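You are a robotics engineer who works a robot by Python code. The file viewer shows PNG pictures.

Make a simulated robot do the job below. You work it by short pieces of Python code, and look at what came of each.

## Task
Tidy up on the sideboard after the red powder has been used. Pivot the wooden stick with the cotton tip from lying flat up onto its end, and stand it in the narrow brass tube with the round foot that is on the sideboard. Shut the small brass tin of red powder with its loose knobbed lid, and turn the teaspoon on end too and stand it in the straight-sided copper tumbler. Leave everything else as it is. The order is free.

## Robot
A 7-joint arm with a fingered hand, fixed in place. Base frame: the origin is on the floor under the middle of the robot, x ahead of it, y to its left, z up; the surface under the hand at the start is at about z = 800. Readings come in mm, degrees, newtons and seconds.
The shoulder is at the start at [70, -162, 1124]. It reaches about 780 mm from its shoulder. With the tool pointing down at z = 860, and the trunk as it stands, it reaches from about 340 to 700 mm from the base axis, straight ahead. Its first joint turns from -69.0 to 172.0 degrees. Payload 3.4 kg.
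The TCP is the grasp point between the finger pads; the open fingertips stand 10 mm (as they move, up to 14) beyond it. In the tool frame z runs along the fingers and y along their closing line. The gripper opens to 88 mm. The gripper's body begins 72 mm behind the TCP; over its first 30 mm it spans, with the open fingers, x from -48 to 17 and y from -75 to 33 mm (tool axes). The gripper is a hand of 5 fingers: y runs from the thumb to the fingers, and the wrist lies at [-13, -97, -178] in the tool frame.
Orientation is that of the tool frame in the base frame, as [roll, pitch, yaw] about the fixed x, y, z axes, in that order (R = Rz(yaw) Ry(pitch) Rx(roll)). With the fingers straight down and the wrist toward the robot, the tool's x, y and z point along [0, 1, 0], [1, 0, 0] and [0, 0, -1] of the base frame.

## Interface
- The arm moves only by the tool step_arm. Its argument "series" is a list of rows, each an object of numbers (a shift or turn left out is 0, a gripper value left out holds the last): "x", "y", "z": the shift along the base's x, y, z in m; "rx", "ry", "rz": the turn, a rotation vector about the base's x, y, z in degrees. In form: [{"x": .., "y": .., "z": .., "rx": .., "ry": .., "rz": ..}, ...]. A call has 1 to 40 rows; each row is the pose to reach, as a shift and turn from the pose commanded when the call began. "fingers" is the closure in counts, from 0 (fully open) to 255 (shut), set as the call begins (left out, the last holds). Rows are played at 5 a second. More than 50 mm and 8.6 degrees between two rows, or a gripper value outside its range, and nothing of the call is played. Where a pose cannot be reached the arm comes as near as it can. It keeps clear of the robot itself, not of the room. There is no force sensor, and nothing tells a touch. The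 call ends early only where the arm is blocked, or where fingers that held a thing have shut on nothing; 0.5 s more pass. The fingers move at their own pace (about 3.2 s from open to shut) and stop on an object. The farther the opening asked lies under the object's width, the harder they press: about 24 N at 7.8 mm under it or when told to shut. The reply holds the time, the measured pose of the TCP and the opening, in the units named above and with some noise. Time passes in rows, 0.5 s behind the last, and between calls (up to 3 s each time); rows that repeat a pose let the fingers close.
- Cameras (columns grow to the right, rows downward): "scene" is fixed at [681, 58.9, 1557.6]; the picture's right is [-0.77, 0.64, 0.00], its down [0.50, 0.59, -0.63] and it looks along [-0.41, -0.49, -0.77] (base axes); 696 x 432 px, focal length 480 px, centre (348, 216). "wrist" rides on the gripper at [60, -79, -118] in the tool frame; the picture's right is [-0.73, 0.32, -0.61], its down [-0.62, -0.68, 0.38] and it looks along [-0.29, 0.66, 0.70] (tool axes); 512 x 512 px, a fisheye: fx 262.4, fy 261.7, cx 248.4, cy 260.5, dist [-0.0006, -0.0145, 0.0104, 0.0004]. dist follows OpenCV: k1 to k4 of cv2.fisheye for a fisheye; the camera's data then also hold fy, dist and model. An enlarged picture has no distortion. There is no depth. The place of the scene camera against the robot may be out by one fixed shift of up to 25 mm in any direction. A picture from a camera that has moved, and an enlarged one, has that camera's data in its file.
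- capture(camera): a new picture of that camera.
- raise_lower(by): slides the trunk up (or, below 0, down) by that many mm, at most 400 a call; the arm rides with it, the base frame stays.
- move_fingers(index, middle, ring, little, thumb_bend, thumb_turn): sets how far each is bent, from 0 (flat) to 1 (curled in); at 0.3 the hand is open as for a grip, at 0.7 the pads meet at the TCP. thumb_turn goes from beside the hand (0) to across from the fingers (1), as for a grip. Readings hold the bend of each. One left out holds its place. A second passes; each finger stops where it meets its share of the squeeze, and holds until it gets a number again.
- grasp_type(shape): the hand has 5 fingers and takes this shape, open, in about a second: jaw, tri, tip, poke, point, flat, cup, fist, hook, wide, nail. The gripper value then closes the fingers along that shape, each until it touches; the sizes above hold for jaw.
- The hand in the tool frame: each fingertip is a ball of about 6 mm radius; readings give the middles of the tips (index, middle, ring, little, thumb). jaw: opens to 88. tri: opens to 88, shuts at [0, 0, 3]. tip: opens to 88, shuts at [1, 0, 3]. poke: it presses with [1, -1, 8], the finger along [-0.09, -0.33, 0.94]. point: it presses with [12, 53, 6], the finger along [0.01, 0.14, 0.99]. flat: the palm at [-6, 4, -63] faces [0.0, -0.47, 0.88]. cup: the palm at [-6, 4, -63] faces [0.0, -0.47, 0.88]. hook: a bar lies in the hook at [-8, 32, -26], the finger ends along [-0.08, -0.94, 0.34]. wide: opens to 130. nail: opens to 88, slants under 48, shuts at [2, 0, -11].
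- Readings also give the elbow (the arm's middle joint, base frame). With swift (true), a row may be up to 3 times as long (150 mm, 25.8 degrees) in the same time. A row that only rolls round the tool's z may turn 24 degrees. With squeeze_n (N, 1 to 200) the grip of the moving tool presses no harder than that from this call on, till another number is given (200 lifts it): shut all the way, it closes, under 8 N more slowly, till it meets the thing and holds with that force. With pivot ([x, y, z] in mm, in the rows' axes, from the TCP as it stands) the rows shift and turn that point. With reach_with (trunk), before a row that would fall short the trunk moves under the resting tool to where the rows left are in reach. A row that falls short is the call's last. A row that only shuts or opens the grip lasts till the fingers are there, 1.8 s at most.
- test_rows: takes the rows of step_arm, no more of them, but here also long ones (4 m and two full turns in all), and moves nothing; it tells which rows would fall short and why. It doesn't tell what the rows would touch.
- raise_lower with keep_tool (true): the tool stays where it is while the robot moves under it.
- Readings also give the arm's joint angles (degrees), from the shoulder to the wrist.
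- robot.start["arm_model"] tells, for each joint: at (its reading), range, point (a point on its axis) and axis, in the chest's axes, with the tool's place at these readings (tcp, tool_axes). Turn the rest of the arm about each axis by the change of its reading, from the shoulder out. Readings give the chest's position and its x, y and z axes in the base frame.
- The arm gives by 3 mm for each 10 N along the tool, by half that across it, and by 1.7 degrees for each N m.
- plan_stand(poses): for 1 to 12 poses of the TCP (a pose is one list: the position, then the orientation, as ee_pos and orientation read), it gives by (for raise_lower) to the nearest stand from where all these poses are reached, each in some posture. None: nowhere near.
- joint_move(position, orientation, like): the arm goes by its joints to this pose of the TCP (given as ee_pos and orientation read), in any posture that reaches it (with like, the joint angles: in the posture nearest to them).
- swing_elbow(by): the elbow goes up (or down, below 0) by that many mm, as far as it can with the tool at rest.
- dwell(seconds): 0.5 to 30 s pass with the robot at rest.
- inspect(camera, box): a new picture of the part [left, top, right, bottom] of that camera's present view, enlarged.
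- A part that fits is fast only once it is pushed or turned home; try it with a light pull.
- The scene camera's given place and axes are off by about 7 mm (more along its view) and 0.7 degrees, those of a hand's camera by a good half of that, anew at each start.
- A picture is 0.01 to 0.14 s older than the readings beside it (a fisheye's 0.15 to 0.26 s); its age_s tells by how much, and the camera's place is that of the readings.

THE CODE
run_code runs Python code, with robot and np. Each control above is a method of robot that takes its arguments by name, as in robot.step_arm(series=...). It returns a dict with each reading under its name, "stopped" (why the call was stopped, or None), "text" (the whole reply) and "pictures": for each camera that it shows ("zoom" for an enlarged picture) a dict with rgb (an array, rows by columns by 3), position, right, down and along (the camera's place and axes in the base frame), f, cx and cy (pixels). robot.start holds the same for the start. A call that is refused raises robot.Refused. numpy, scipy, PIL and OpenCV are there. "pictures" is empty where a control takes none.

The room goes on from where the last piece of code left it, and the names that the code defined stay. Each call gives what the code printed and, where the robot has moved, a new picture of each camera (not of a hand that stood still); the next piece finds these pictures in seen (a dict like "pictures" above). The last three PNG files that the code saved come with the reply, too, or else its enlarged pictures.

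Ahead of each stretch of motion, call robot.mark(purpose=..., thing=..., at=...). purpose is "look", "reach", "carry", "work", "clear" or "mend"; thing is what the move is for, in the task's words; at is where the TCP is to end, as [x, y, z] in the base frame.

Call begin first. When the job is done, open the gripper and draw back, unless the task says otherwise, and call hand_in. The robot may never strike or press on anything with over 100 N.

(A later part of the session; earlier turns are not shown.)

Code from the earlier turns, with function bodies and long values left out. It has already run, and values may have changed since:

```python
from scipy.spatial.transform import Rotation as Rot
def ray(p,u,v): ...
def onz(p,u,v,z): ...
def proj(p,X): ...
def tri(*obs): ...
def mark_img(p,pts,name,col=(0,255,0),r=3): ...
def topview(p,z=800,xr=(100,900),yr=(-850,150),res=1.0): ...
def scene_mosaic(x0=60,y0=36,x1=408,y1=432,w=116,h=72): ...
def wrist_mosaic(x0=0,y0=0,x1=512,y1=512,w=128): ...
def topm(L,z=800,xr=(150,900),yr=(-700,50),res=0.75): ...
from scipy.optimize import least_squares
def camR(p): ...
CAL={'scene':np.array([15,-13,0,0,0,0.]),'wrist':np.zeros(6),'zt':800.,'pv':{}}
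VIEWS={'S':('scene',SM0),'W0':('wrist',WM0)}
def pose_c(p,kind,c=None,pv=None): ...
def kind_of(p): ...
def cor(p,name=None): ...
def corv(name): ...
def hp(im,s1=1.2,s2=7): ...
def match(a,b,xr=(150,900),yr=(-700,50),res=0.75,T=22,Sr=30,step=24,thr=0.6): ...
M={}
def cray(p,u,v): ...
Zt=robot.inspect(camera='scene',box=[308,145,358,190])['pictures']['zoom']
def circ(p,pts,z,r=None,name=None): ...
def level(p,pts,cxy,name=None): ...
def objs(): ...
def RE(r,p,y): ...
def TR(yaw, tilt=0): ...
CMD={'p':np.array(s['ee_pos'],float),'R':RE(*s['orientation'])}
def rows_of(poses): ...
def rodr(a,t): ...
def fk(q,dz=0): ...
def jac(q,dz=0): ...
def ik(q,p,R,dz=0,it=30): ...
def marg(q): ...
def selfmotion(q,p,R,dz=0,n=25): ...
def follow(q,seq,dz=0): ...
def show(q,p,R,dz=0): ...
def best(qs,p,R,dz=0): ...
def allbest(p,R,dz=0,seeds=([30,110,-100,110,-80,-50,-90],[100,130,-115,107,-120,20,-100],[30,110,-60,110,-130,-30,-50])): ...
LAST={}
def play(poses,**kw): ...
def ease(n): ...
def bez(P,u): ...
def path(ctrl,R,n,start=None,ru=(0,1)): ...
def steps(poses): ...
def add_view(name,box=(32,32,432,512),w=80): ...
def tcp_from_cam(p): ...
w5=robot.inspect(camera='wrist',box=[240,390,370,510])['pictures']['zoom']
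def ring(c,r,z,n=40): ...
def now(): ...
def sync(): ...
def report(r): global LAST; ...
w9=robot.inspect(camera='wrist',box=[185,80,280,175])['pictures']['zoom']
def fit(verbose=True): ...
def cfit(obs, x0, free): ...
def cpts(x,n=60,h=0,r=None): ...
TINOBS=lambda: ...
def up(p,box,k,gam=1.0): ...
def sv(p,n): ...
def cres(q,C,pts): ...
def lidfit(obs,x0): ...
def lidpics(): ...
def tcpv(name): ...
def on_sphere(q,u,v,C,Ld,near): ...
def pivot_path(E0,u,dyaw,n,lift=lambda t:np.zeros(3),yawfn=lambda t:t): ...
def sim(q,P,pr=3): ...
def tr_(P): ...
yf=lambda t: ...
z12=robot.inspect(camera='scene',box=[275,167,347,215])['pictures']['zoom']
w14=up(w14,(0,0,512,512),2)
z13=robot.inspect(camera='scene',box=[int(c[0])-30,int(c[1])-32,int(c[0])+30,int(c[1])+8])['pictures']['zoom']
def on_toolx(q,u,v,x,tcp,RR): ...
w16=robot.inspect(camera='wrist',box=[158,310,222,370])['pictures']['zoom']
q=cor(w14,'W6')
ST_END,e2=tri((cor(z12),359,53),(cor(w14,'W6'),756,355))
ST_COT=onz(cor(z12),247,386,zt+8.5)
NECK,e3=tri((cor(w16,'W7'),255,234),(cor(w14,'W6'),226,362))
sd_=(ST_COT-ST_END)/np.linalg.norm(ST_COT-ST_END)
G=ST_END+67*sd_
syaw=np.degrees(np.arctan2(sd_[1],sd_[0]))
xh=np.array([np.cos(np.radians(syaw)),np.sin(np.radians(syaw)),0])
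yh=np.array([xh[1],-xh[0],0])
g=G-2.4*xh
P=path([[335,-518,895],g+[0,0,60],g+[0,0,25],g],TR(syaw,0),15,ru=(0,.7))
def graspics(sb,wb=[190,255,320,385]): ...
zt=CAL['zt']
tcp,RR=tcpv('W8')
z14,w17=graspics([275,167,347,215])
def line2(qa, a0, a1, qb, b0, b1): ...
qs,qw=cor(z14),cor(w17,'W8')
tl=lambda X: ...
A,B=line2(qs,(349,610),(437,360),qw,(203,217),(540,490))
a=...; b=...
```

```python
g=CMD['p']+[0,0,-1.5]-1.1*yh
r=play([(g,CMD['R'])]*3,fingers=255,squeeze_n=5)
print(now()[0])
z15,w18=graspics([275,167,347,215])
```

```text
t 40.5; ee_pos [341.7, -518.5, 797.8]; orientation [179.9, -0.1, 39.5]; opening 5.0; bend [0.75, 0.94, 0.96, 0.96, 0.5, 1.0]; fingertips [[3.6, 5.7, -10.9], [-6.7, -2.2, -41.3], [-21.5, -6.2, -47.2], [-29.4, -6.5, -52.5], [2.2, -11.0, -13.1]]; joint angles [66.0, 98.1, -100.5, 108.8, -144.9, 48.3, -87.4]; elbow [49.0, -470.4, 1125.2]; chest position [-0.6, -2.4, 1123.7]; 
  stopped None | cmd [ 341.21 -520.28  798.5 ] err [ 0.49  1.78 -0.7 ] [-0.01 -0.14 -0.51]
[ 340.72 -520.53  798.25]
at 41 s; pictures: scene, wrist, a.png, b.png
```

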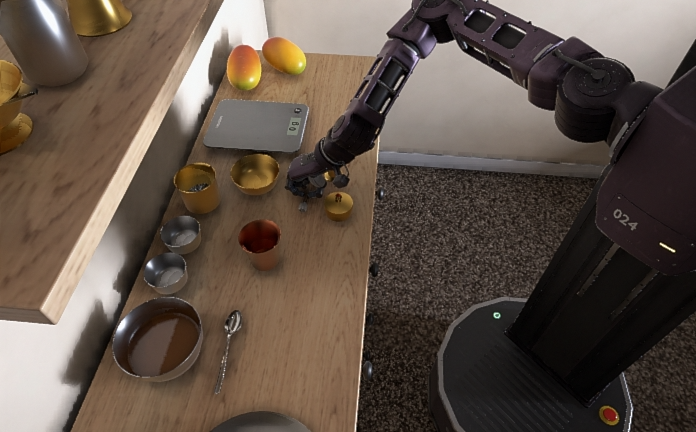

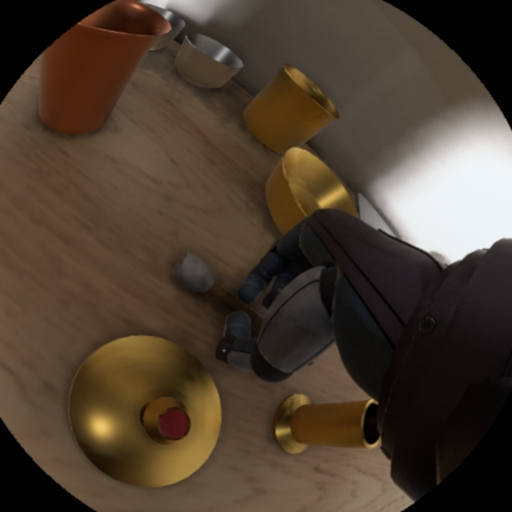

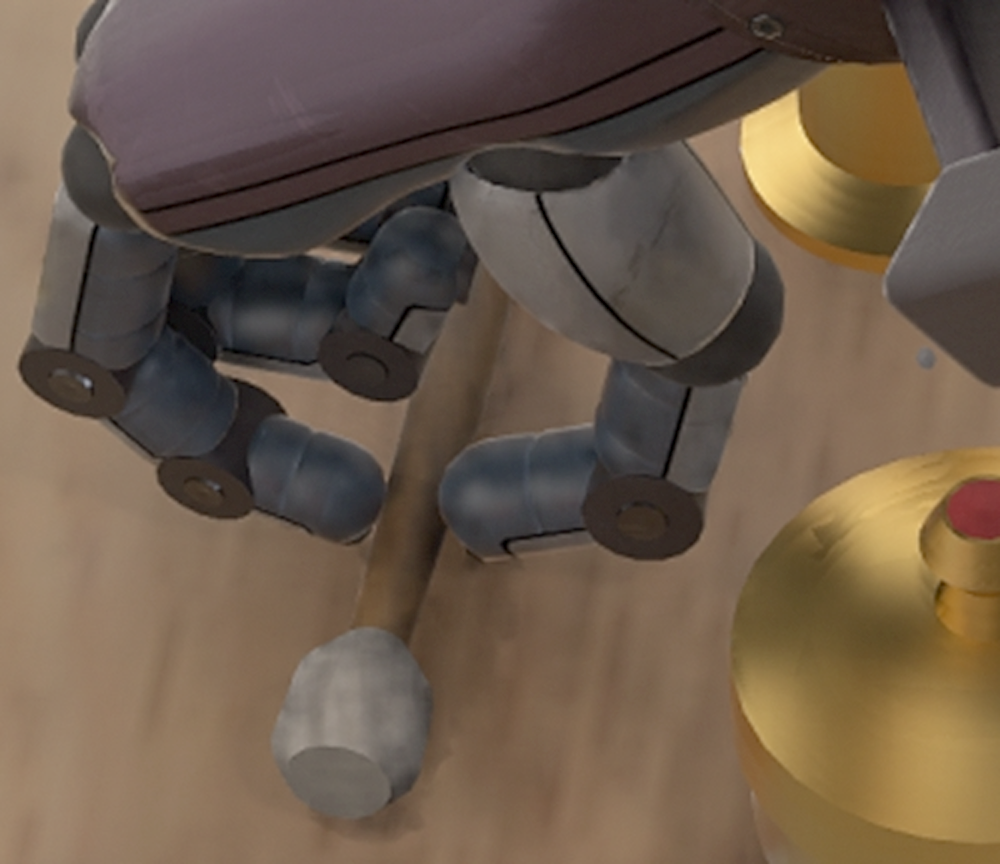

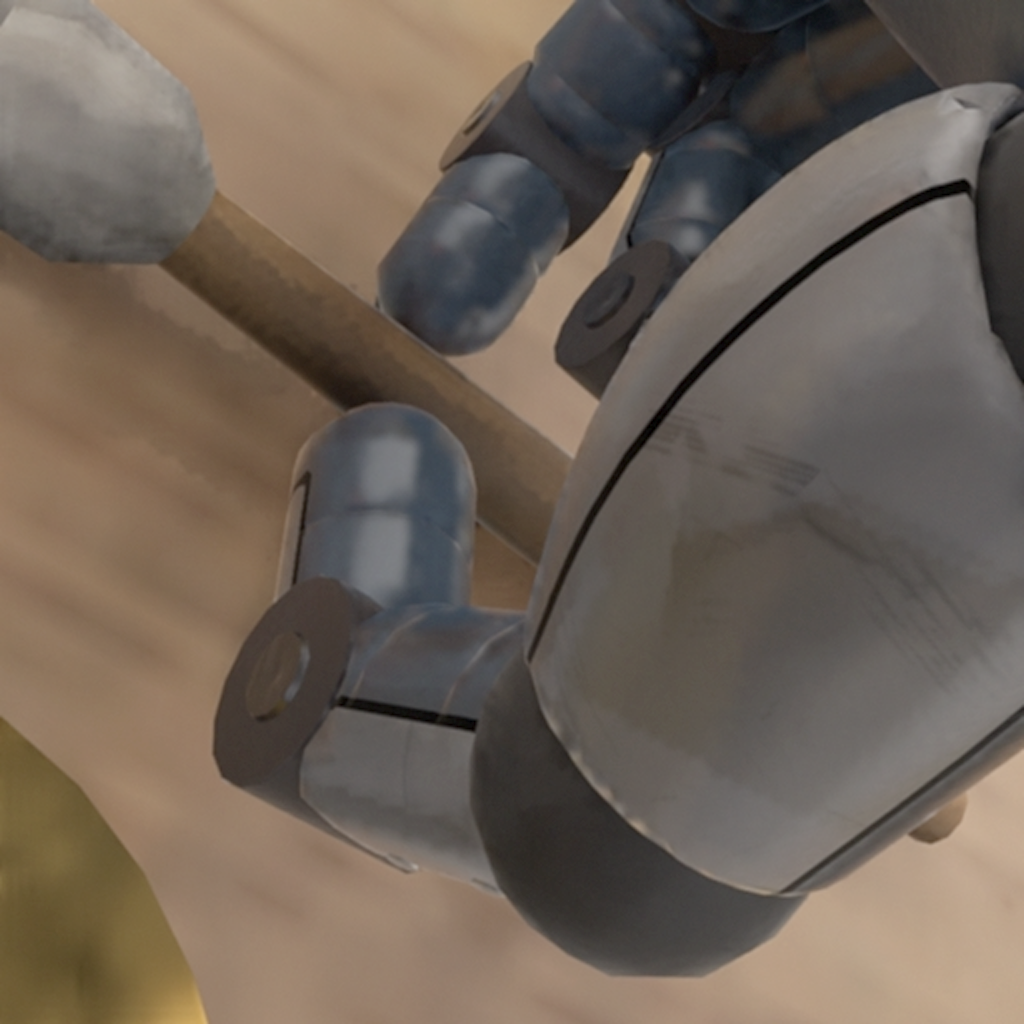

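```python
def locate(name,refs=('S','W3','W7'),box=(32,32,432,512)):
    # pose of a new wrist view against the mapped grain, the calibration held fixed
    add_view(name,box=box);ms=[]
    for a in refs:ms+=match(a,name,Sr=8,step=24)
    Pa=np.array([m[2] for m in ms]);rb=np.array([m[1] for m in ms]);p=VIEWS[name][1][0]
    def res(x):
        o,R=pose_c(p,'wrist',None,x);d=rb@R.T;e=((o+d*((CAL['zt']-o[2])/d[:,2])[:,None])-Pa)[:,:2]/.4;n2=(e**2).sum(1,keepdims=True)+1e-9
        return np.r_[(e*np.sqrt(np.log1p(n2)/n2)).ravel(),x/np.array([.8,.8,.8,.08,.08,.08])]
    CAL['pv'][name]=least_squares(res,np.zeros(6)).x;print(len(ms),CAL['pv'][name]);return tcpv(name)
tcp,RR=locate('W9',refs=('S','W8','W7'));print(tcp)
z15,w18=graspics([275,167,347,215])
qs,qw=cor(z15),cor(w18,'W9')
A,B=line2(qs,(384,620),(458,360),qw,(188,226),(540,497));a,b=tl(A),tl(B);print(A,B,a,b);print('axis at x=2.4',a+(b-a)*(2.4-a[0])/(b[0]-a[0]))
for n,a,b in (('index',(335,491),(451,283)),('thumb',(493,494),(385,494))):
    X,e=tri((qs,*a),(qw,*b));print(n,X,tl(X),e)
```

```text
W9 [ 336.4 -421.9  915.5] [ 336.4 -421.9  915.5] [ 336.4 -421.9  915.5]
154 [1.   0.53 0.66 0.05 0.14 0.07]
[ 341.56 -519.88  798.8 ]
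[ 354.99 -504.01  808.55] [ 323.52 -532.66  805.73] [20.49 -3.66 -9.69] [-22.02  -1.67  -6.99]
axis at x=2.4 [ 2.4  -2.81 -8.54]
index [ 348.09 -522.89  809.41] [  3.15   6.47 -10.6 ] [0.26647846134442915, 0.26647846134456354]
thumb [ 334.56 -510.51  809.15] [  0.62 -11.69 -10.34] [0.33928807312931947, 0.339288073129274]
at 41 s; pictures: a.png, b.png
```

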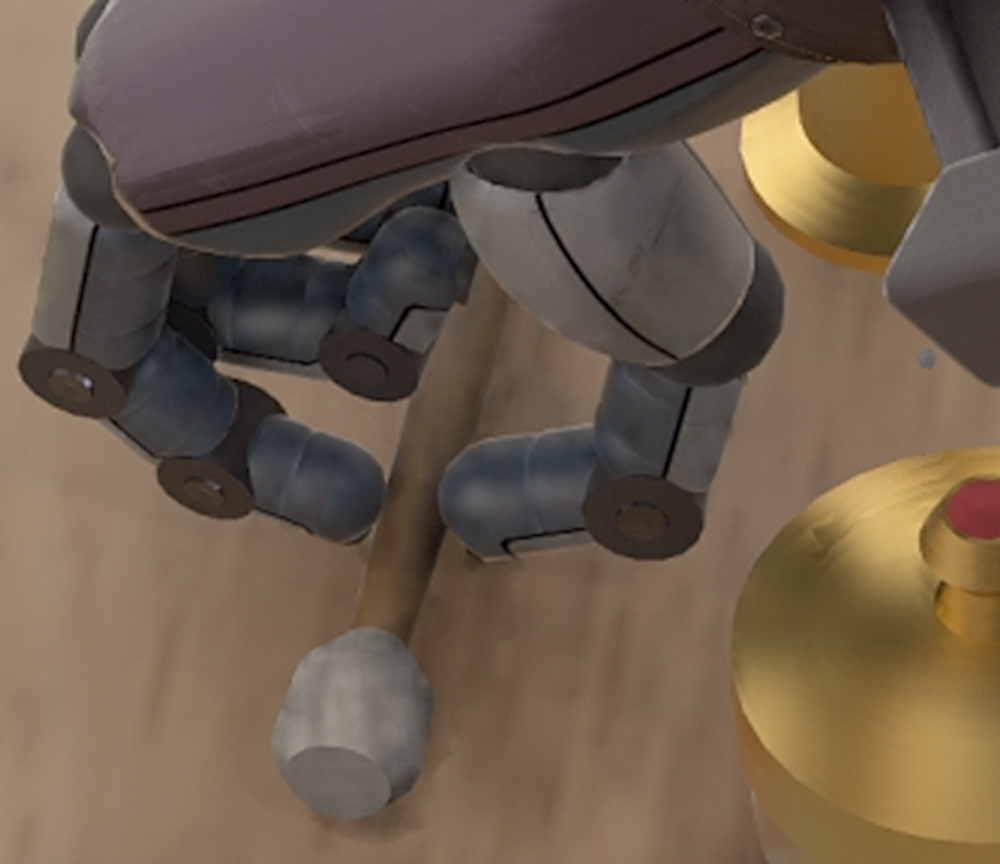

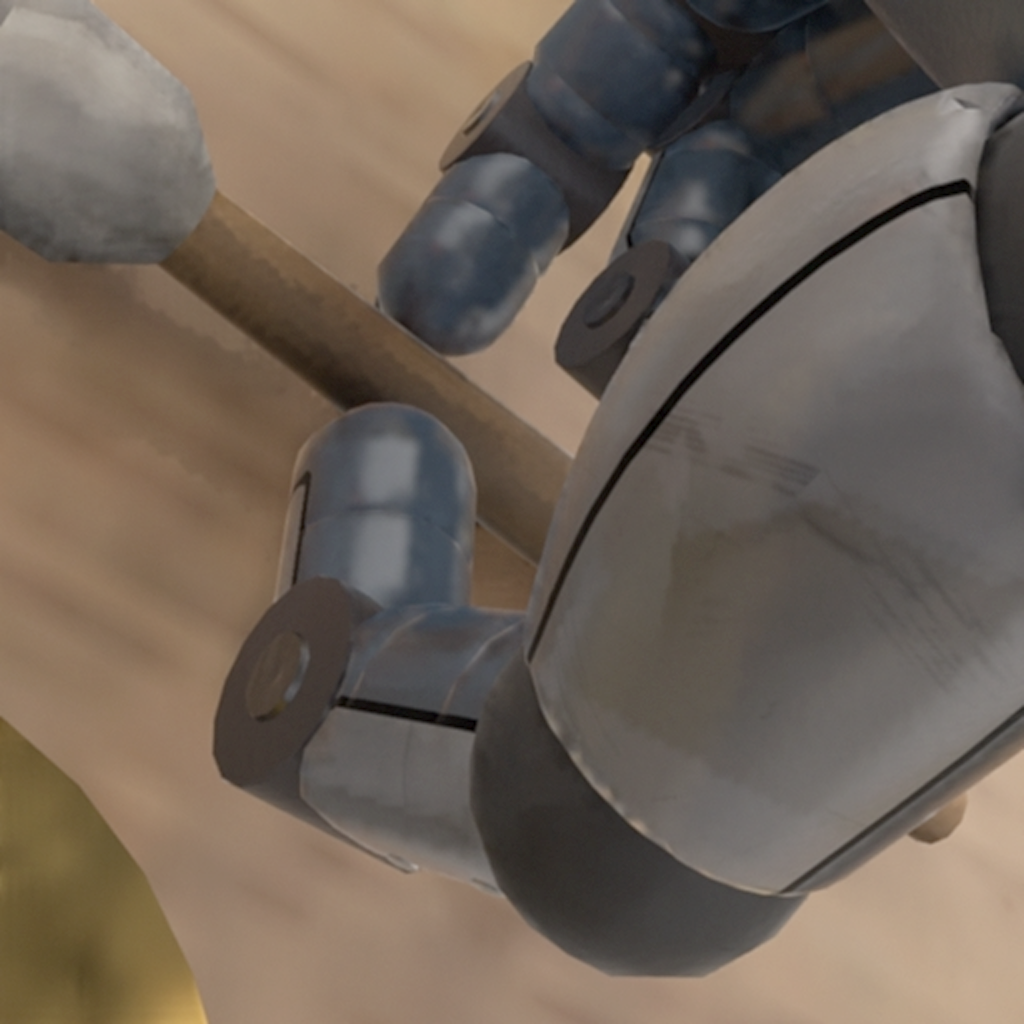

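```python
C=onz(qs,339,782,zt+8.6);E=onz(qw,936,812,zt+3.4);u=(C-E)/np.linalg.norm(C-E);print(C,E,np.linalg.norm(C-E),u)
E=C-109.3*u
PIV=dict(E=E,u=u,tcp=tcp,p=CMD['p'].copy(),R=CMD['R'])
yf=lambda t:-13*np.sin(np.pi*t)-12*t
P=pivot_path(E,u,1,0.2*ease(6),yawfn=yf,lift=lambda t:np.array([0,0,3.0*min(1,t*15)]))
print(tr_(P),steps(P))
robot.mark(purpose='carry',thing='wooden stick with the cotton tip',at=[265,-526,878])
r=play(P)
z16,w19=graspics([275,160,347,208])
```

```text
[ 373.   -487.9   808.81] [ 290.63 -560.8   803.61] 110.12110780166917 [0.75 0.66 0.05]
every row is in reach (np.float64(6.093301432489215), np.float64(4.883256117662487))
t 42.3; ee_pos [346.4, -529.7, 820.8]; orientation [-179.1, -17.5, 29.7]; opening 4.0; bend [0.75, 1.0, 1.0, 1.0, 0.5, 1.0]; fingertips [[3.6, 5.7, -10.9], [-6.7, -2.1, -47.6], [-20.3, -4.7, -52.7], [-31.0, -6.2, -58.2], [1.8, -10.8, -11.9]]; joint angles [68.5, 103.8, -102.4, 107.8, -144.2, 35.8, -73.8]; elbow [21.8, -467.9, 1133.3]; chest position [-0.7, -2.4, 1123.7]; 
  stopped None | cmd [ 346.19 -530.46  821.06] err [ 0.21  0.76 -0.26] [ 0.38  0.16 -0.07]
at 42 s; pictures: scene, wrist, a.png, b.png
```

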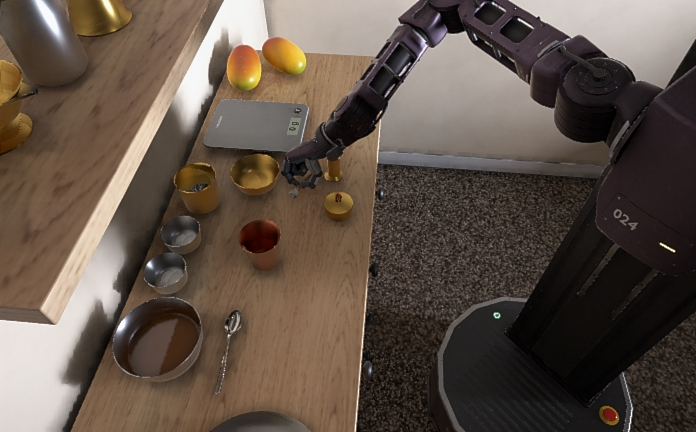

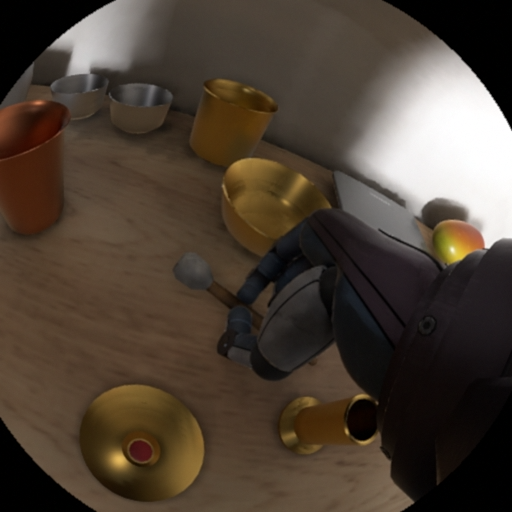

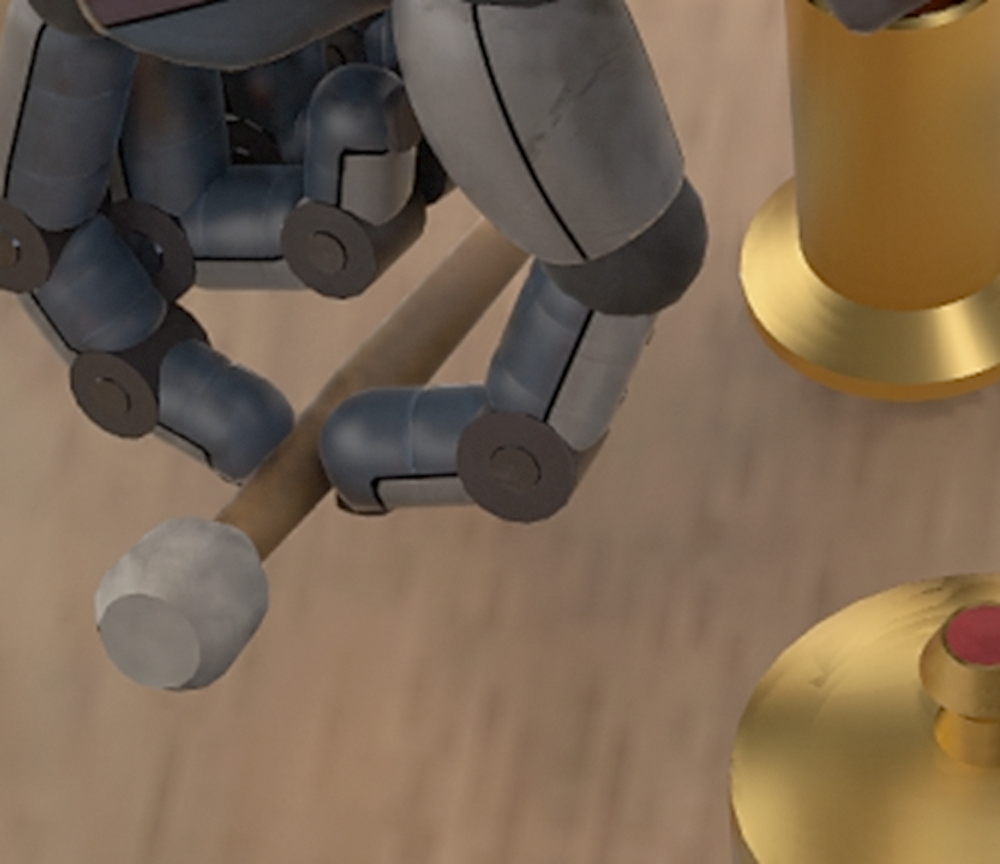

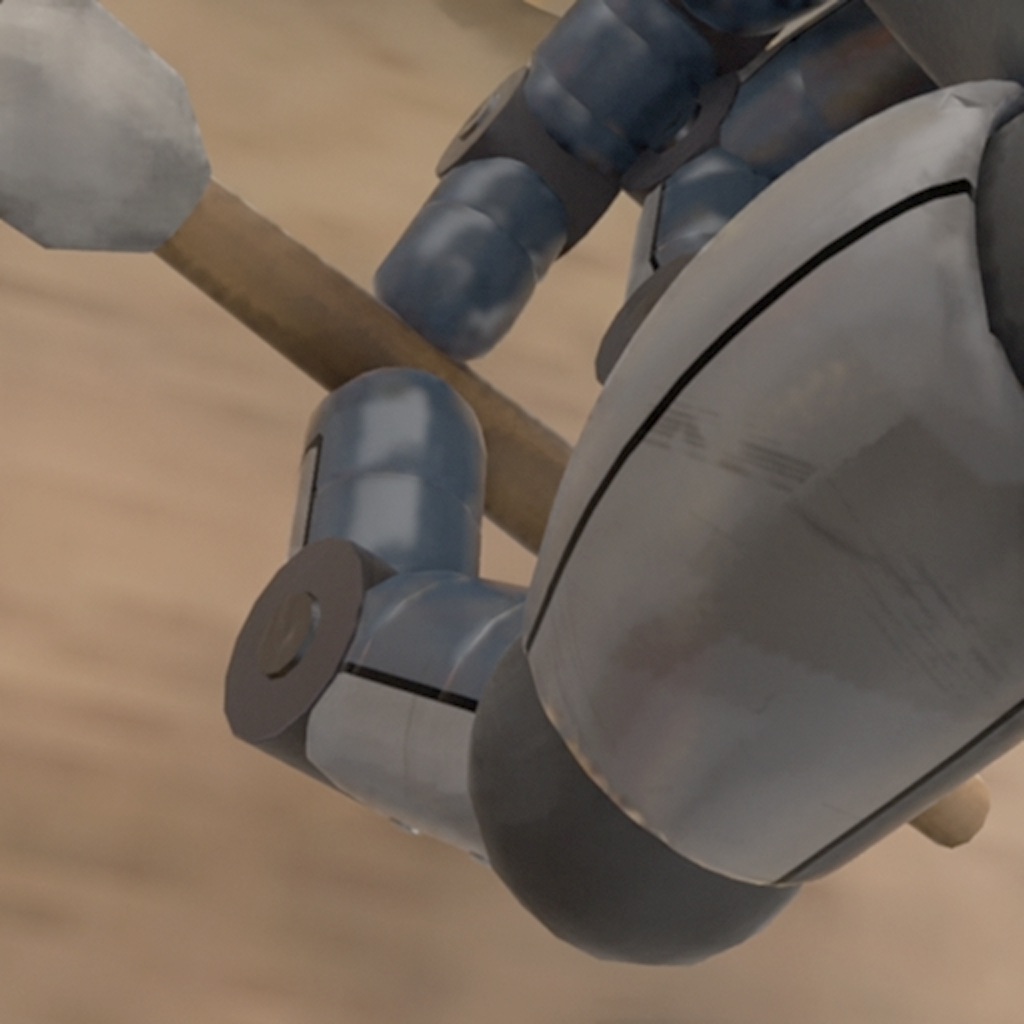

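```python
def piv_pose(t,yaw,dE,V=None):
    V=V or PIV;ax=np.cross(V['u'],[0,0,1]);ang=np.arccos(V['u'][2]);ax/=np.linalg.norm(ax)
    dR=Rot.from_euler('z',yaw,degrees=True)*Rot.from_rotvec(ax*ang*t)
    return (V['p']+(V['E']+dE+dR.apply(V['tcp']-V['E'])-V['tcp']),dR*V['R'])
def boxpts(lo,hi,n=6):return np.array(np.meshgrid(*[np.linspace(a,b,n) for a,b in zip(lo,hi)])).reshape(3,-1).T
HAND=np.vstack([boxpts([-7,-45,-35],[12,45,-3]),boxpts([-12,-50,-75],[16,45,-35]),boxpts([-48,-15,-70],[0,35,-20]),boxpts([-48,-45,-72],[17,33,-58]),boxpts([-48,-75,-102],[17,33,-72]),boxpts([-60,-140,-220],[35,0,-110])])
def clear(P,c,r,top):
    m=1e9
    for p,R in P:
        X=R.apply(HAND)+p;dr=np.maximum(np.linalg.norm(X[:,:2]-c[:2],axis=1)-r,0);dz=np.maximum(X[:,2]-top,0);m=min(m,np.hypot(dr,dz).min())
    return round(m,1)
ss=lambda x:(lambda y:y*y*(3-2*y))(np.clip(x,0,1))
TUBE,e=tri((cor(Zt),352,116),(cor(w5,'W1'),377,378),(cor(w14,'W6'),622,499));print(TUBE)
d=TUBE+[0,0,11]-PIV['E'];qn=np.array(LAST['joint angles'])
def rest(yend,tend=0.93,n=22):
    P=[]
    for w in ease(n):
        t=0.2+(tend-0.2)*min(1,w/0.9)
        yaw=yf(0.2)+(yend-yf(0.2))*w-6*np.sin(np.pi*w)
        P.append(piv_pose(t,yaw,np.array([d[0]*ss((w-.62)/.38),d[1]*ss((w-.62)/.38),3+(d[2]-3)*ss((w-.15)/.68)])))
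    return P
for yend in (-8,-14,-20):
    P=rest(yend);Pd=P+[(P[-1][0]-[0,0,30],P[-1][1]),(P[-1][0]-[0,0,58],P[-1][1])]
    print(yend,tr_(Pd),steps(P),'clear tube',clear(P,TUBE,13.6,855),'scale',clear(Pd,np.array([0,0]),2000,825));Q=sim(qn,Pd,pr=4)
```

```text
[ 258.94 -529.73  854.56]
-8 every row is in reach (np.float64(13.119394224348849), np.float64(4.822145020532411)) clear tube 6.4 scale 0.0
  max step [6. 2. 7. 4. 2. 5. 3.] min marg 7
     [  68.  104. -102.  108. -144.   36.  -74.] [  25. -468. 1135.]
     [  71.  106. -106.  107. -147.   29.  -68.] [  12. -466. 1136.]
     [  82.  113. -115.  106. -156.   16.  -56.] [ -26. -456. 1125.]
     [  92.  122. -119.  103. -155.   -1.  -53.] [ -70. -437. 1105.]
     [  98.  129. -124.  100. -153.  -21.  -51.] [-103. -415. 1083.]
     [  99.  132. -127.   98. -153.  -31.  -50.] [-113. -407. 1077.]
     [ 110.  130. -140.   89. -155.  -36.  -54.] [ -97. -409. 1040.]
-14 every row is in reach (np.float64(13.129826568734574), np.float64(4.831333424476405)) clear tube 6.4 scale 0.0
  max step [5. 3. 6. 4. 3. 4. 4.] min marg 4
     [  68.  104. -102.  108. -144.   36.  -74.] [  25. -468. 1135.]
     [  71.  106. -106.  107. -147.   29.  -68.] [  12. -466. 1136.]
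     [  83.  113. -116.  106. -157.   18.  -54.] [ -26. -456. 1123.]
     [  96.  123. -120.  105. -159.    4.  -50.] [ -76. -434. 1095.]
     [ 104.  133. -124.  104. -158.  -13.  -49.] [-115. -402. 1062.]
     [ 105.  137. -127.  103. -158.  -22.  -49.] [-128. -389. 1054.]
     [ 114.  137. -138.   94. -160.  -27.  -53.] [-114. -387. 1017.]
-20 every row is in reach (np.float64(13.147987838291296), np.float64(4.882501103836888)) clear tube 6.4 scale 0.0
  max step [5. 4. 5. 4. 3. 4. 4.] min marg -2
     [  68.  104. -102.  108. -144.   36.  -74.] [  25. -468. 1135.]
     [  71.  106. -106.  107. -148.   30.  -67.] [  13. -466. 1135.]
     [  84.  113. -116.  107. -158.   20.  -52.] [ -26. -456. 1122.]
     [  98.  124. -121.  107. -162.    9.  -46.] [ -79. -431. 1086.]
     [ 109.  137. -125.  108. -163.   -5.  -46.] [-123. -390. 1042.]
     [ 110.  142. -126.  108. -163.  -13.  -46.] [-138. -371. 1029.]
     [ 119.  143. -136.   99. -166.  -18.  -50.] [-124. -364.  992.]
at 42 s; pictures: scene, wrist
```

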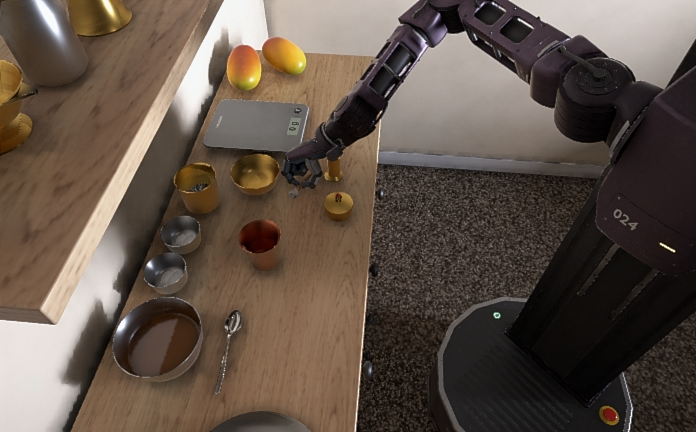

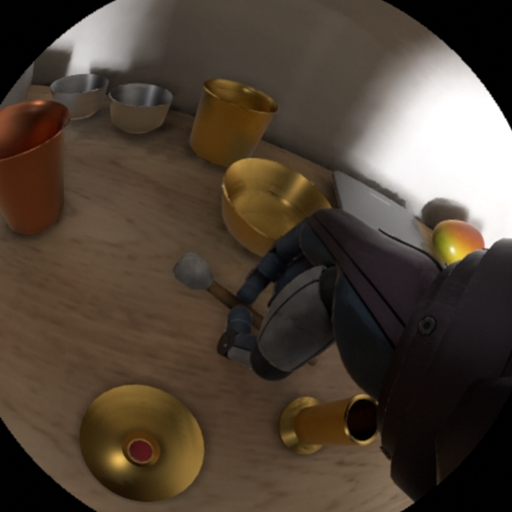

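```python
def rest(yend,tend=0.93,n=20):
    P=[]
    for w in ease(n):
        t=0.2+(tend-0.2)*min(1,w/0.92)
        yaw=yf(0.2)+(yend-yf(0.2))*w
        P.append(piv_pose(t,yaw,np.array([d[0]*ss((w-.62)/.38),d[1]*ss((w-.62)/.38),3+(d[2]-3)*ss(w/.8)])))
    return P
P=rest(-8);Pd=P+[(P[-1][0]-[0,0,30],P[-1][1]),(P[-1][0]-[0,0,58],P[-1][1])]
t_=tr_(Pd);cl=clear(P,TUBE,13.6,855);print(t_,steps(P),'clear tube',cl);Q=sim(qn,Pd,pr=4)
assert t_.startswith('every') and cl>12
r=play(P)
tcp,RR=locate('W10',refs=('S','W6','W7'),box=(96,272,416,512));print(tcp)
z17=up(robot.inspect(camera='scene',box=[295,105,375,185])['pictures']['zoom'],(150,0,550,432),2,.8)
w20=up(robot.inspect(camera='wrist',box=[160,240,340,420])['pictures']['zoom'],(0,0,512,512),2,.8)
sv(z17,'a.png');sv(w20,'b.png')
```

```text
every row is in reach (np.float64(12.970372860094052), np.float64(5.179838632364732)) clear tube 7.4
  max step [6. 2. 8. 4. 1. 6. 3.] min marg 4
     [  68.  104. -102.  108. -144.   36.  -74.] [  25. -468. 1135.]
     [  70.  107. -105.  107. -146.   26.  -70.] [   8. -465. 1138.]
     [  75.  114. -109.  104. -145.    7.  -66.] [ -31. -454. 1141.]
     [  80.  119. -115.   99. -141.  -17.  -62.] [ -59. -443. 1133.]
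     [  90.  126. -126.   97. -138.  -34.  -61.] [ -93. -425. 1108.]
     [  90.  127. -128.   98. -138.  -36.  -62.] [ -99. -421. 1106.]
Traceback (most recent call last):
  File "code47", line 11, in <module>
    assert t_.startswith('every') and cl>12
           ^^^^^^^^^^^^^^^^^^^^^^^^^^^^^^^^
AssertionError
at 42 s; pictures: scene, wrist
```

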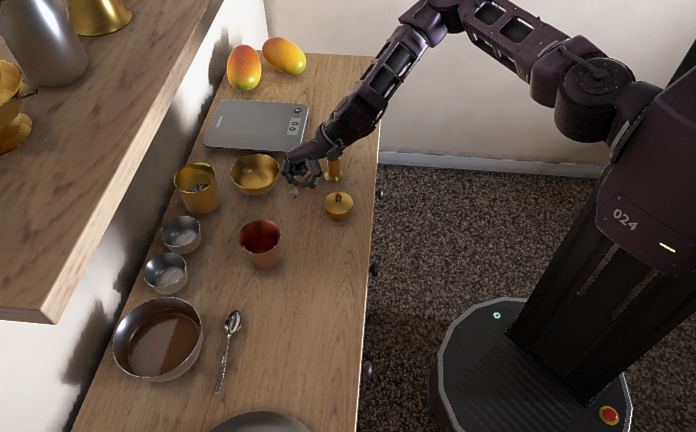

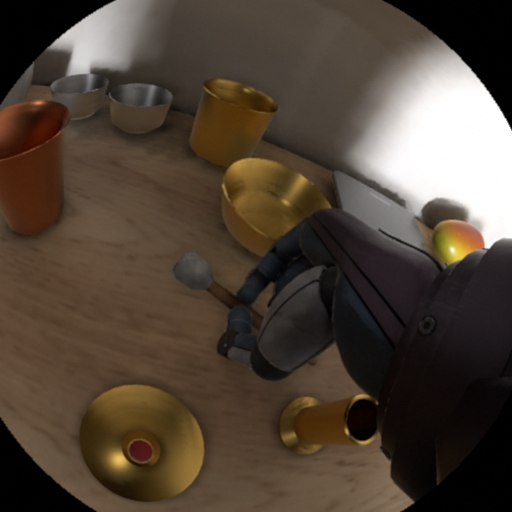

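```python
cl=[clear([p],TUBE,13.6,855) for p in [(CMD['p'],CMD['R'])]+P];print(cl)
assert min(cl[1:])>=cl[0]-1.0
r=play(P)
tcp,RR=locate('W10',refs=('S','W6','W7'),box=(96,272,416,512));print(tcp)
z17=up(robot.inspect(camera='scene',box=[295,105,375,185])['pictures']['zoom'],(150,0,550,432),2,.8)
w20=up(robot.inspect(camera='wrist',box=[160,240,340,420])['pictures']['zoom'],(0,0,512,512),2,.8)
sv(z17,'a.png');sv(w20,'b.png')
```

```text
[np.float64(7.3), np.float64(7.4), np.float64(7.5), np.float64(8.2), np.float64(9.7), np.float64(12.3), np.float64(16.2), np.float64(17.7), np.float64(18.0), np.float64(19.4), np.float64(22.7), np.float64(27.4), np.float64(31.2), np.float64(31.4), np.float64(30.9), np.float64(30.1), np.float64(29.3), np.float64(28.8), np.float64(28.7), np.float64(28.7), np.float64(28.7)]
t 46.7; ee_pos [273.0, -523.9, 927.5]; orientation [-168.7, -81.0, 21.8]; opening 2.2; bend [0.75, 1.0, 1.0, 1.0, 0.5, 1.0]; fingertips [[3.2, 5.5, -10.0], [-6.7, -2.1, -47.6], [-21.0, -4.5, -54.2], [-30.4, -5.4, -58.9], [0.6, -9.7, -12.0]]; joint angles [85.6, 125.7, -127.1, 98.9, -131.3, -37.8, -66.5]; elbow [-91.5, -426.2, 1123.1]; chest position [-0.4, -3.4, 1123.9]; 
  stopped None | cmd [ 272.55 -524.63  928.18] err [ 0.45  0.73 -0.68] [ 0.23  0.16 -0.31]
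W10 [ 140.2 -519.4 1006.6] [ 140.2 -519.4 1006.6] [ 326.7 -452.7  951.7]
360 [ 1.73  0.2   1.78 -0.    0.06 -0.05]
[ 272.55 -525.04  928.39]
at 47 s; pictures: scene, wrist, a.png, b.png
```

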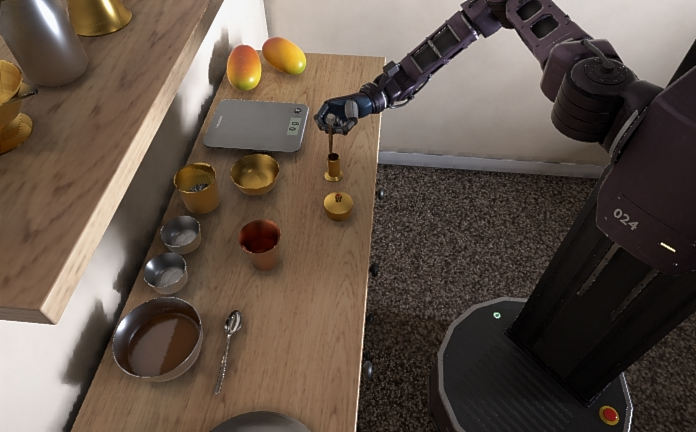

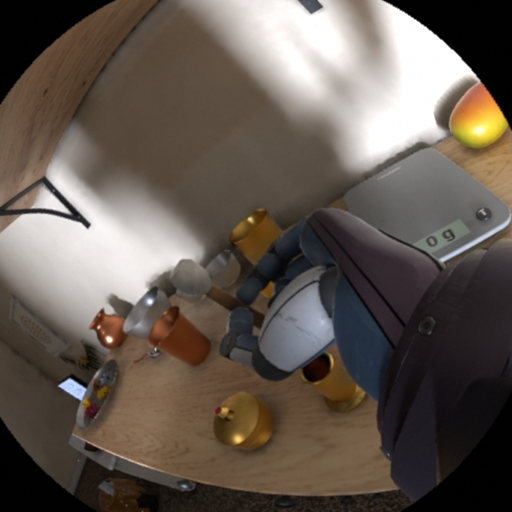

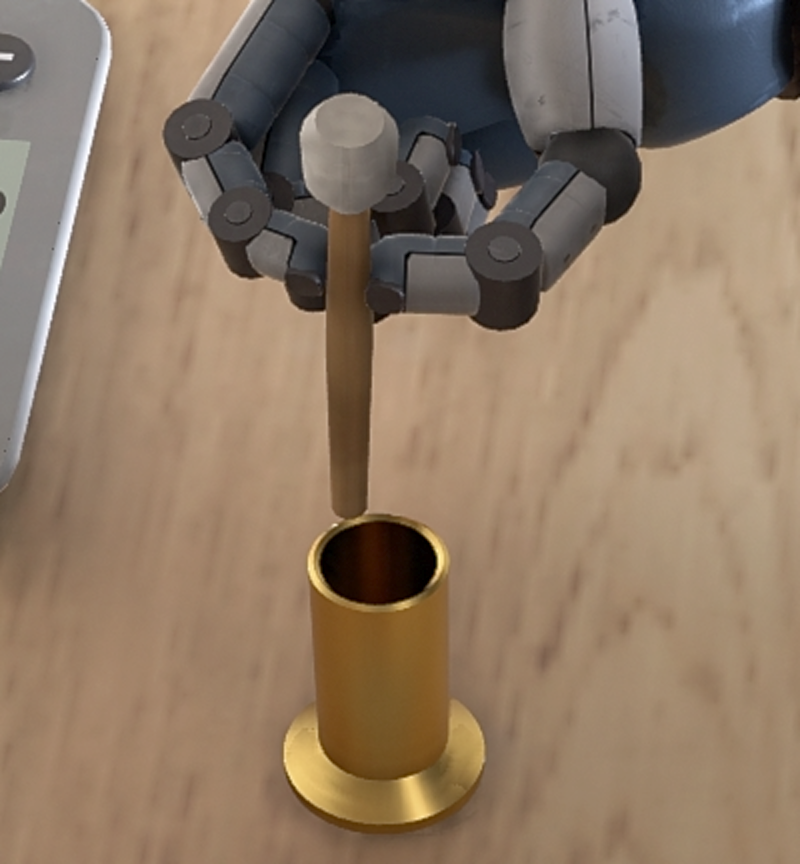

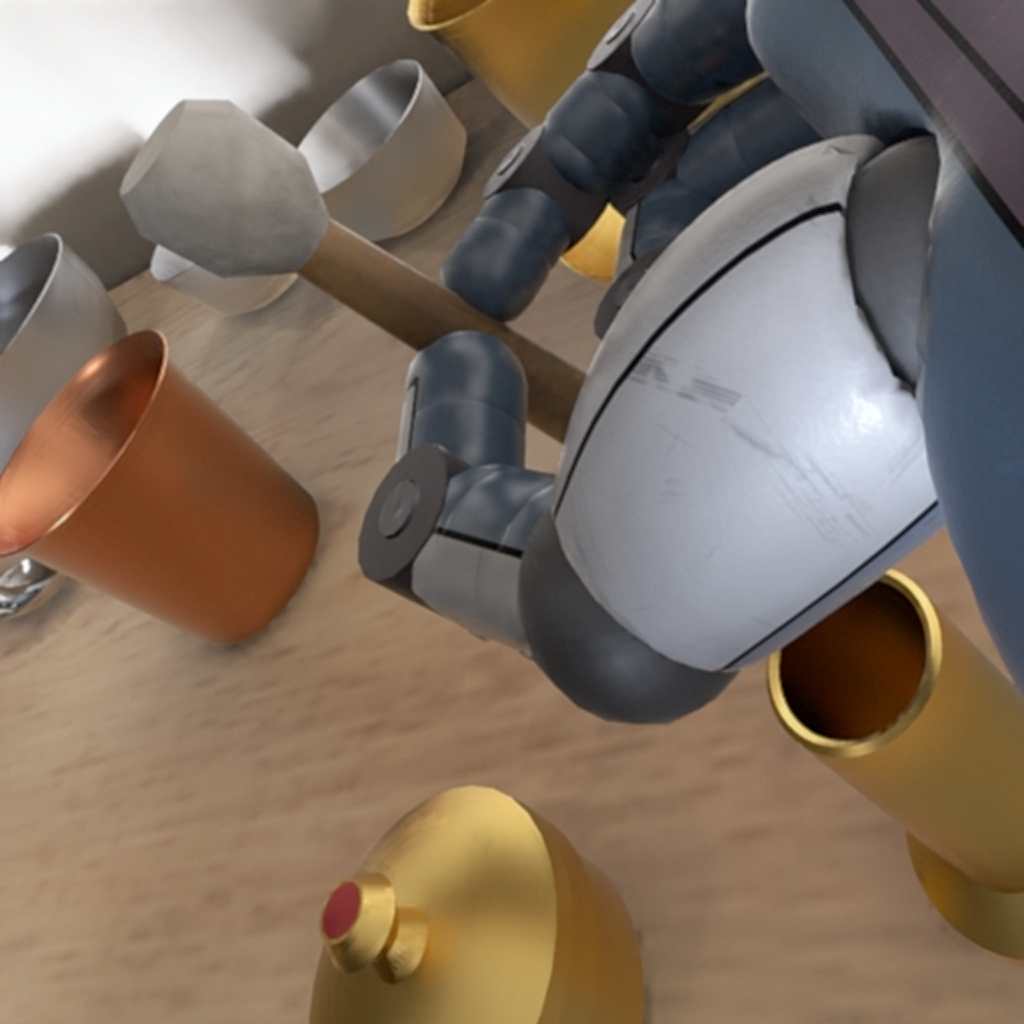

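```python
qs,qw=cor(z17),cor(w20,'W10')
C,e=tri((qs,350,121),(qw,153,150));print('cot',C,e)
A,B=line2(qs,(350,121),(349,505),qw,(314,247),(574,408));print(A,B,np.linalg.norm(A-B))
E1=on_sphere(qs,349,505,C,109.4,B);print('end',E1)
T,e=tri((qs,379,562),(qw,855,663));print('tube',T,e)
u=(C-E1)/109.4;print(u,'in tool',tl(C),tl(E1))
```

```text
cot [ 269.4  -520.59  972.93] [0.07572555613233775, 0.07572555613219929]
[ 269.04 -520.99  972.41] [ 259.87 -537.45  864.57] 109.47571232204871
end [ 260.24 -536.95  865.15]
tube [ 258.66 -529.77  854.37] [0.2913191525799423, 0.2913191525799345]
[0.08 0.15 0.99] in tool [43.76 -6.99 -7.06] [-64.92   5.49  -6.87]
at 47 s; pictures: none, as the robot has not moved
```

```python
E1=(E1+B)/2;u=(C-E1)/np.linalg.norm(C-E1)
def rot_to(a,b):
    b=np.array(b,float)/np.linalg.norm(b);ax=np.cross(a,b);return Rot.from_rotvec(ax/np.linalg.norm(ax)*np.arccos(a@b))
ut=np.array([0.07,0.04,1.]);dR=rot_to(u,ut)
def held(Ew,f=1.0):
    r_=Rot.from_rotvec(dR.as_rotvec()*f);return (CMD['p']+(np.array(Ew)+r_.apply(tcp-E1)-tcp),r_*CMD['R'])
ax_=lambda z:T+ut*(z-T[2])
P=[held(E1+(ax_(861)-E1)*f,f) for f in (0.2,0.55,0.87,1.0)]+[held(ax_(z)) for z in (857,851,843,834,825,818,813,810.5)]
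t_=tr_(P);print(t_,steps(P),P[-1][0],[clear([p],T,13.6,855) for p in P[-3:]],(P[-1][1].apply(HAND)+P[-1][0])[:,2].min())
assert t_.startswith('every')
r=play(P)
z18=up(robot.inspect(camera='scene',box=[295,105,375,185])['pictures']['zoom'],(150,0,550,432),2,.8)
w21=up(robot.inspect(camera='wrist',box=[160,240,340,420])['pictures']['zoom'],(0,0,512,512),2,.8)
sv(z18,'a.png');sv(w21,'b.png')
```

```text
every row is in reach (np.float64(9.029202622601844), np.float64(2.2716953147687557)) [ 267.1  -526.21  874.97] [np.float64(0.0), np.float64(0.0), np.float64(0.1)] 824.1490092209243
t 49.5; ee_pos [267.0, -525.2, 874.5]; orientation [-125.6, -82.0, -20.8]; opening 2.4; bend [0.75, 1.0, 1.0, 1.0, 0.5, 1.0]; fingertips [[3.4, 5.3, -10.2], [-6.7, -2.1, -47.6], [-21.0, -4.5, -54.2], [-30.4, -5.4, -58.9], [1.4, -10.6, -11.5]]; joint angles [95.9, 121.1, -143.6, 89.7, -129.7, -45.7, -64.9]; elbow [-73.3, -436.6, 1087.7]; chest position [-0.3, -3.4, 1124.2]; 
  stopped None | cmd [ 267.1  -526.21  874.97] err [-0.1   1.01 -0.47] [0.05 0.22 0.19]
at 50 s; pictures: scene, wrist, a.png, b.png
```

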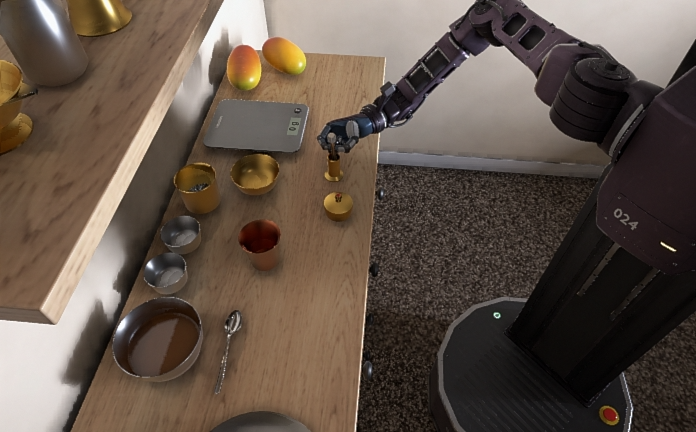

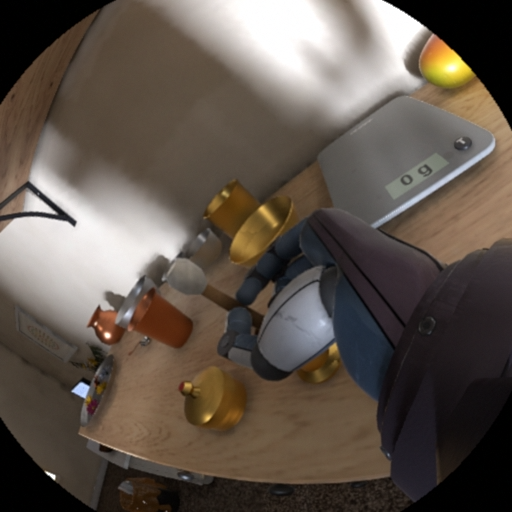

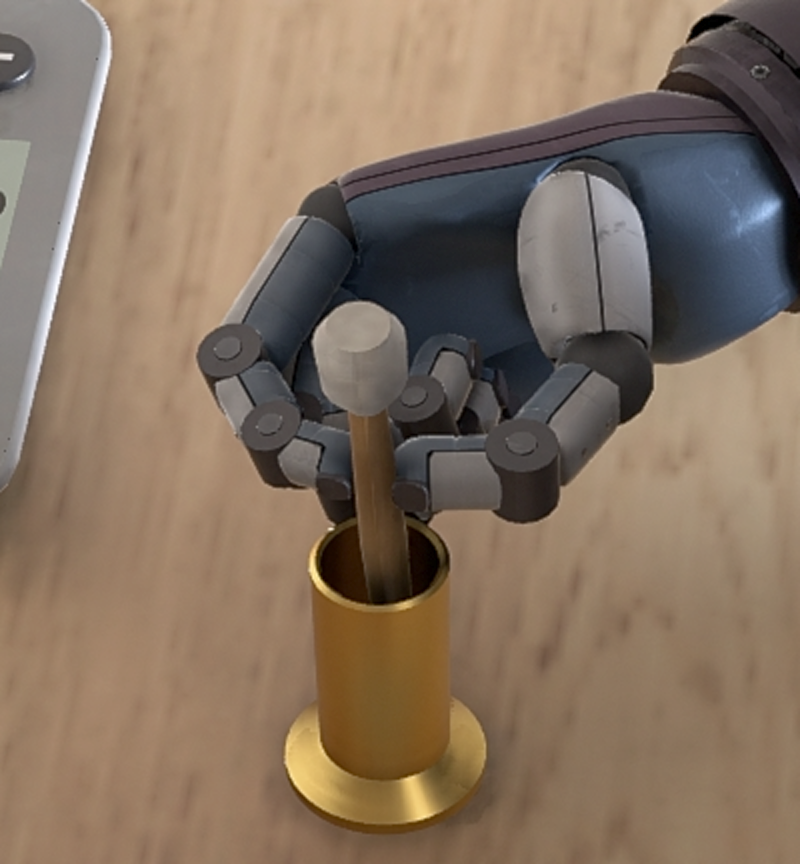

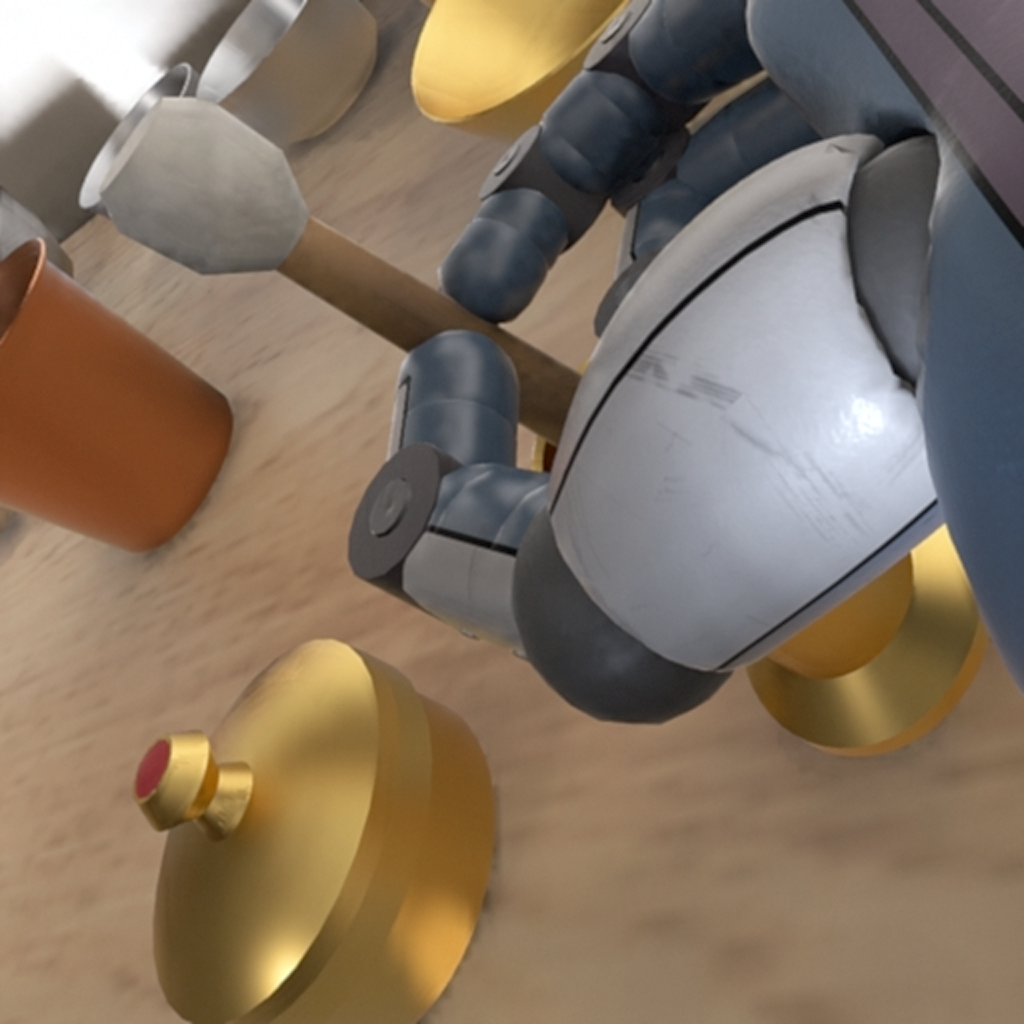

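```python
p0=CMD['p'].copy();R0=CMD['R'];zh=R0.apply([0,0,1]);zh[2]=0;zh/=np.linalg.norm(zh)
P=[(p0,R0),(p0-1.5*zh+[0,0,.5],R0),(p0-4*zh+[0,0,2],R0),(p0-6*zh+[0,0,4],R0)]
g=p0-24*zh+[0,0,85]
P+=path([p0-28*zh+[0,0,12],p0-36*zh+[0,0,40],g],TR(32,66),9,start=P[-1],ru=(0.3,1))
t_=tr_(P);print(t_,steps(P));assert t_.startswith('every')
robot.mark(purpose='clear',thing='wooden stick with the cotton tip',at=list(map(float,g)))
r=play(P,fingers=140)
z19=up(robot.inspect(camera='scene',box=[295,105,375,185])['pictures']['zoom'],(150,0,550,432),2,.8);sv(z19,'a.png')
z20=up(robot.inspect(camera='scene',box=[195,325,255,397])['pictures']['zoom'],(200,0,500,432),2,1);sv(z20,'b.png')
sv(up(w9,(80,50,420,400),3),'c.png')
```

```text
every row is in reach (np.float64(15.695140502528782), np.float64(4.847236304256998))
t 53.4; ee_pos [247.9, -539.5, 959.9]; orientation [-179.5, -65.9, 31.4]; opening 40.4; bend [0.6, 0.93, 0.95, 0.96, 0.39, 1.0]; fingertips [[2.0, 26.4, -10.8], [-7.1, -2.4, -40.3], [-22.2, -5.2, -47.1], [-31.1, -7.6, -51.9], [0.9, -26.9, -10.6]]; joint angles [68.3, 131.5, -110.1, 104.8, -137.5, -28.4, -62.8]; elbow [-101.6, -410.7, 1183.8]; chest position [-0.4, -3.4, 1124.0]; 
  stopped None | cmd [ 247.12 -539.51  959.97] err [ 0.78  0.01 -0.07] [ 0.12  0.19 -0.14]
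at 53 s; pictures: scene, wrist, a.png, b.png, c.png
```

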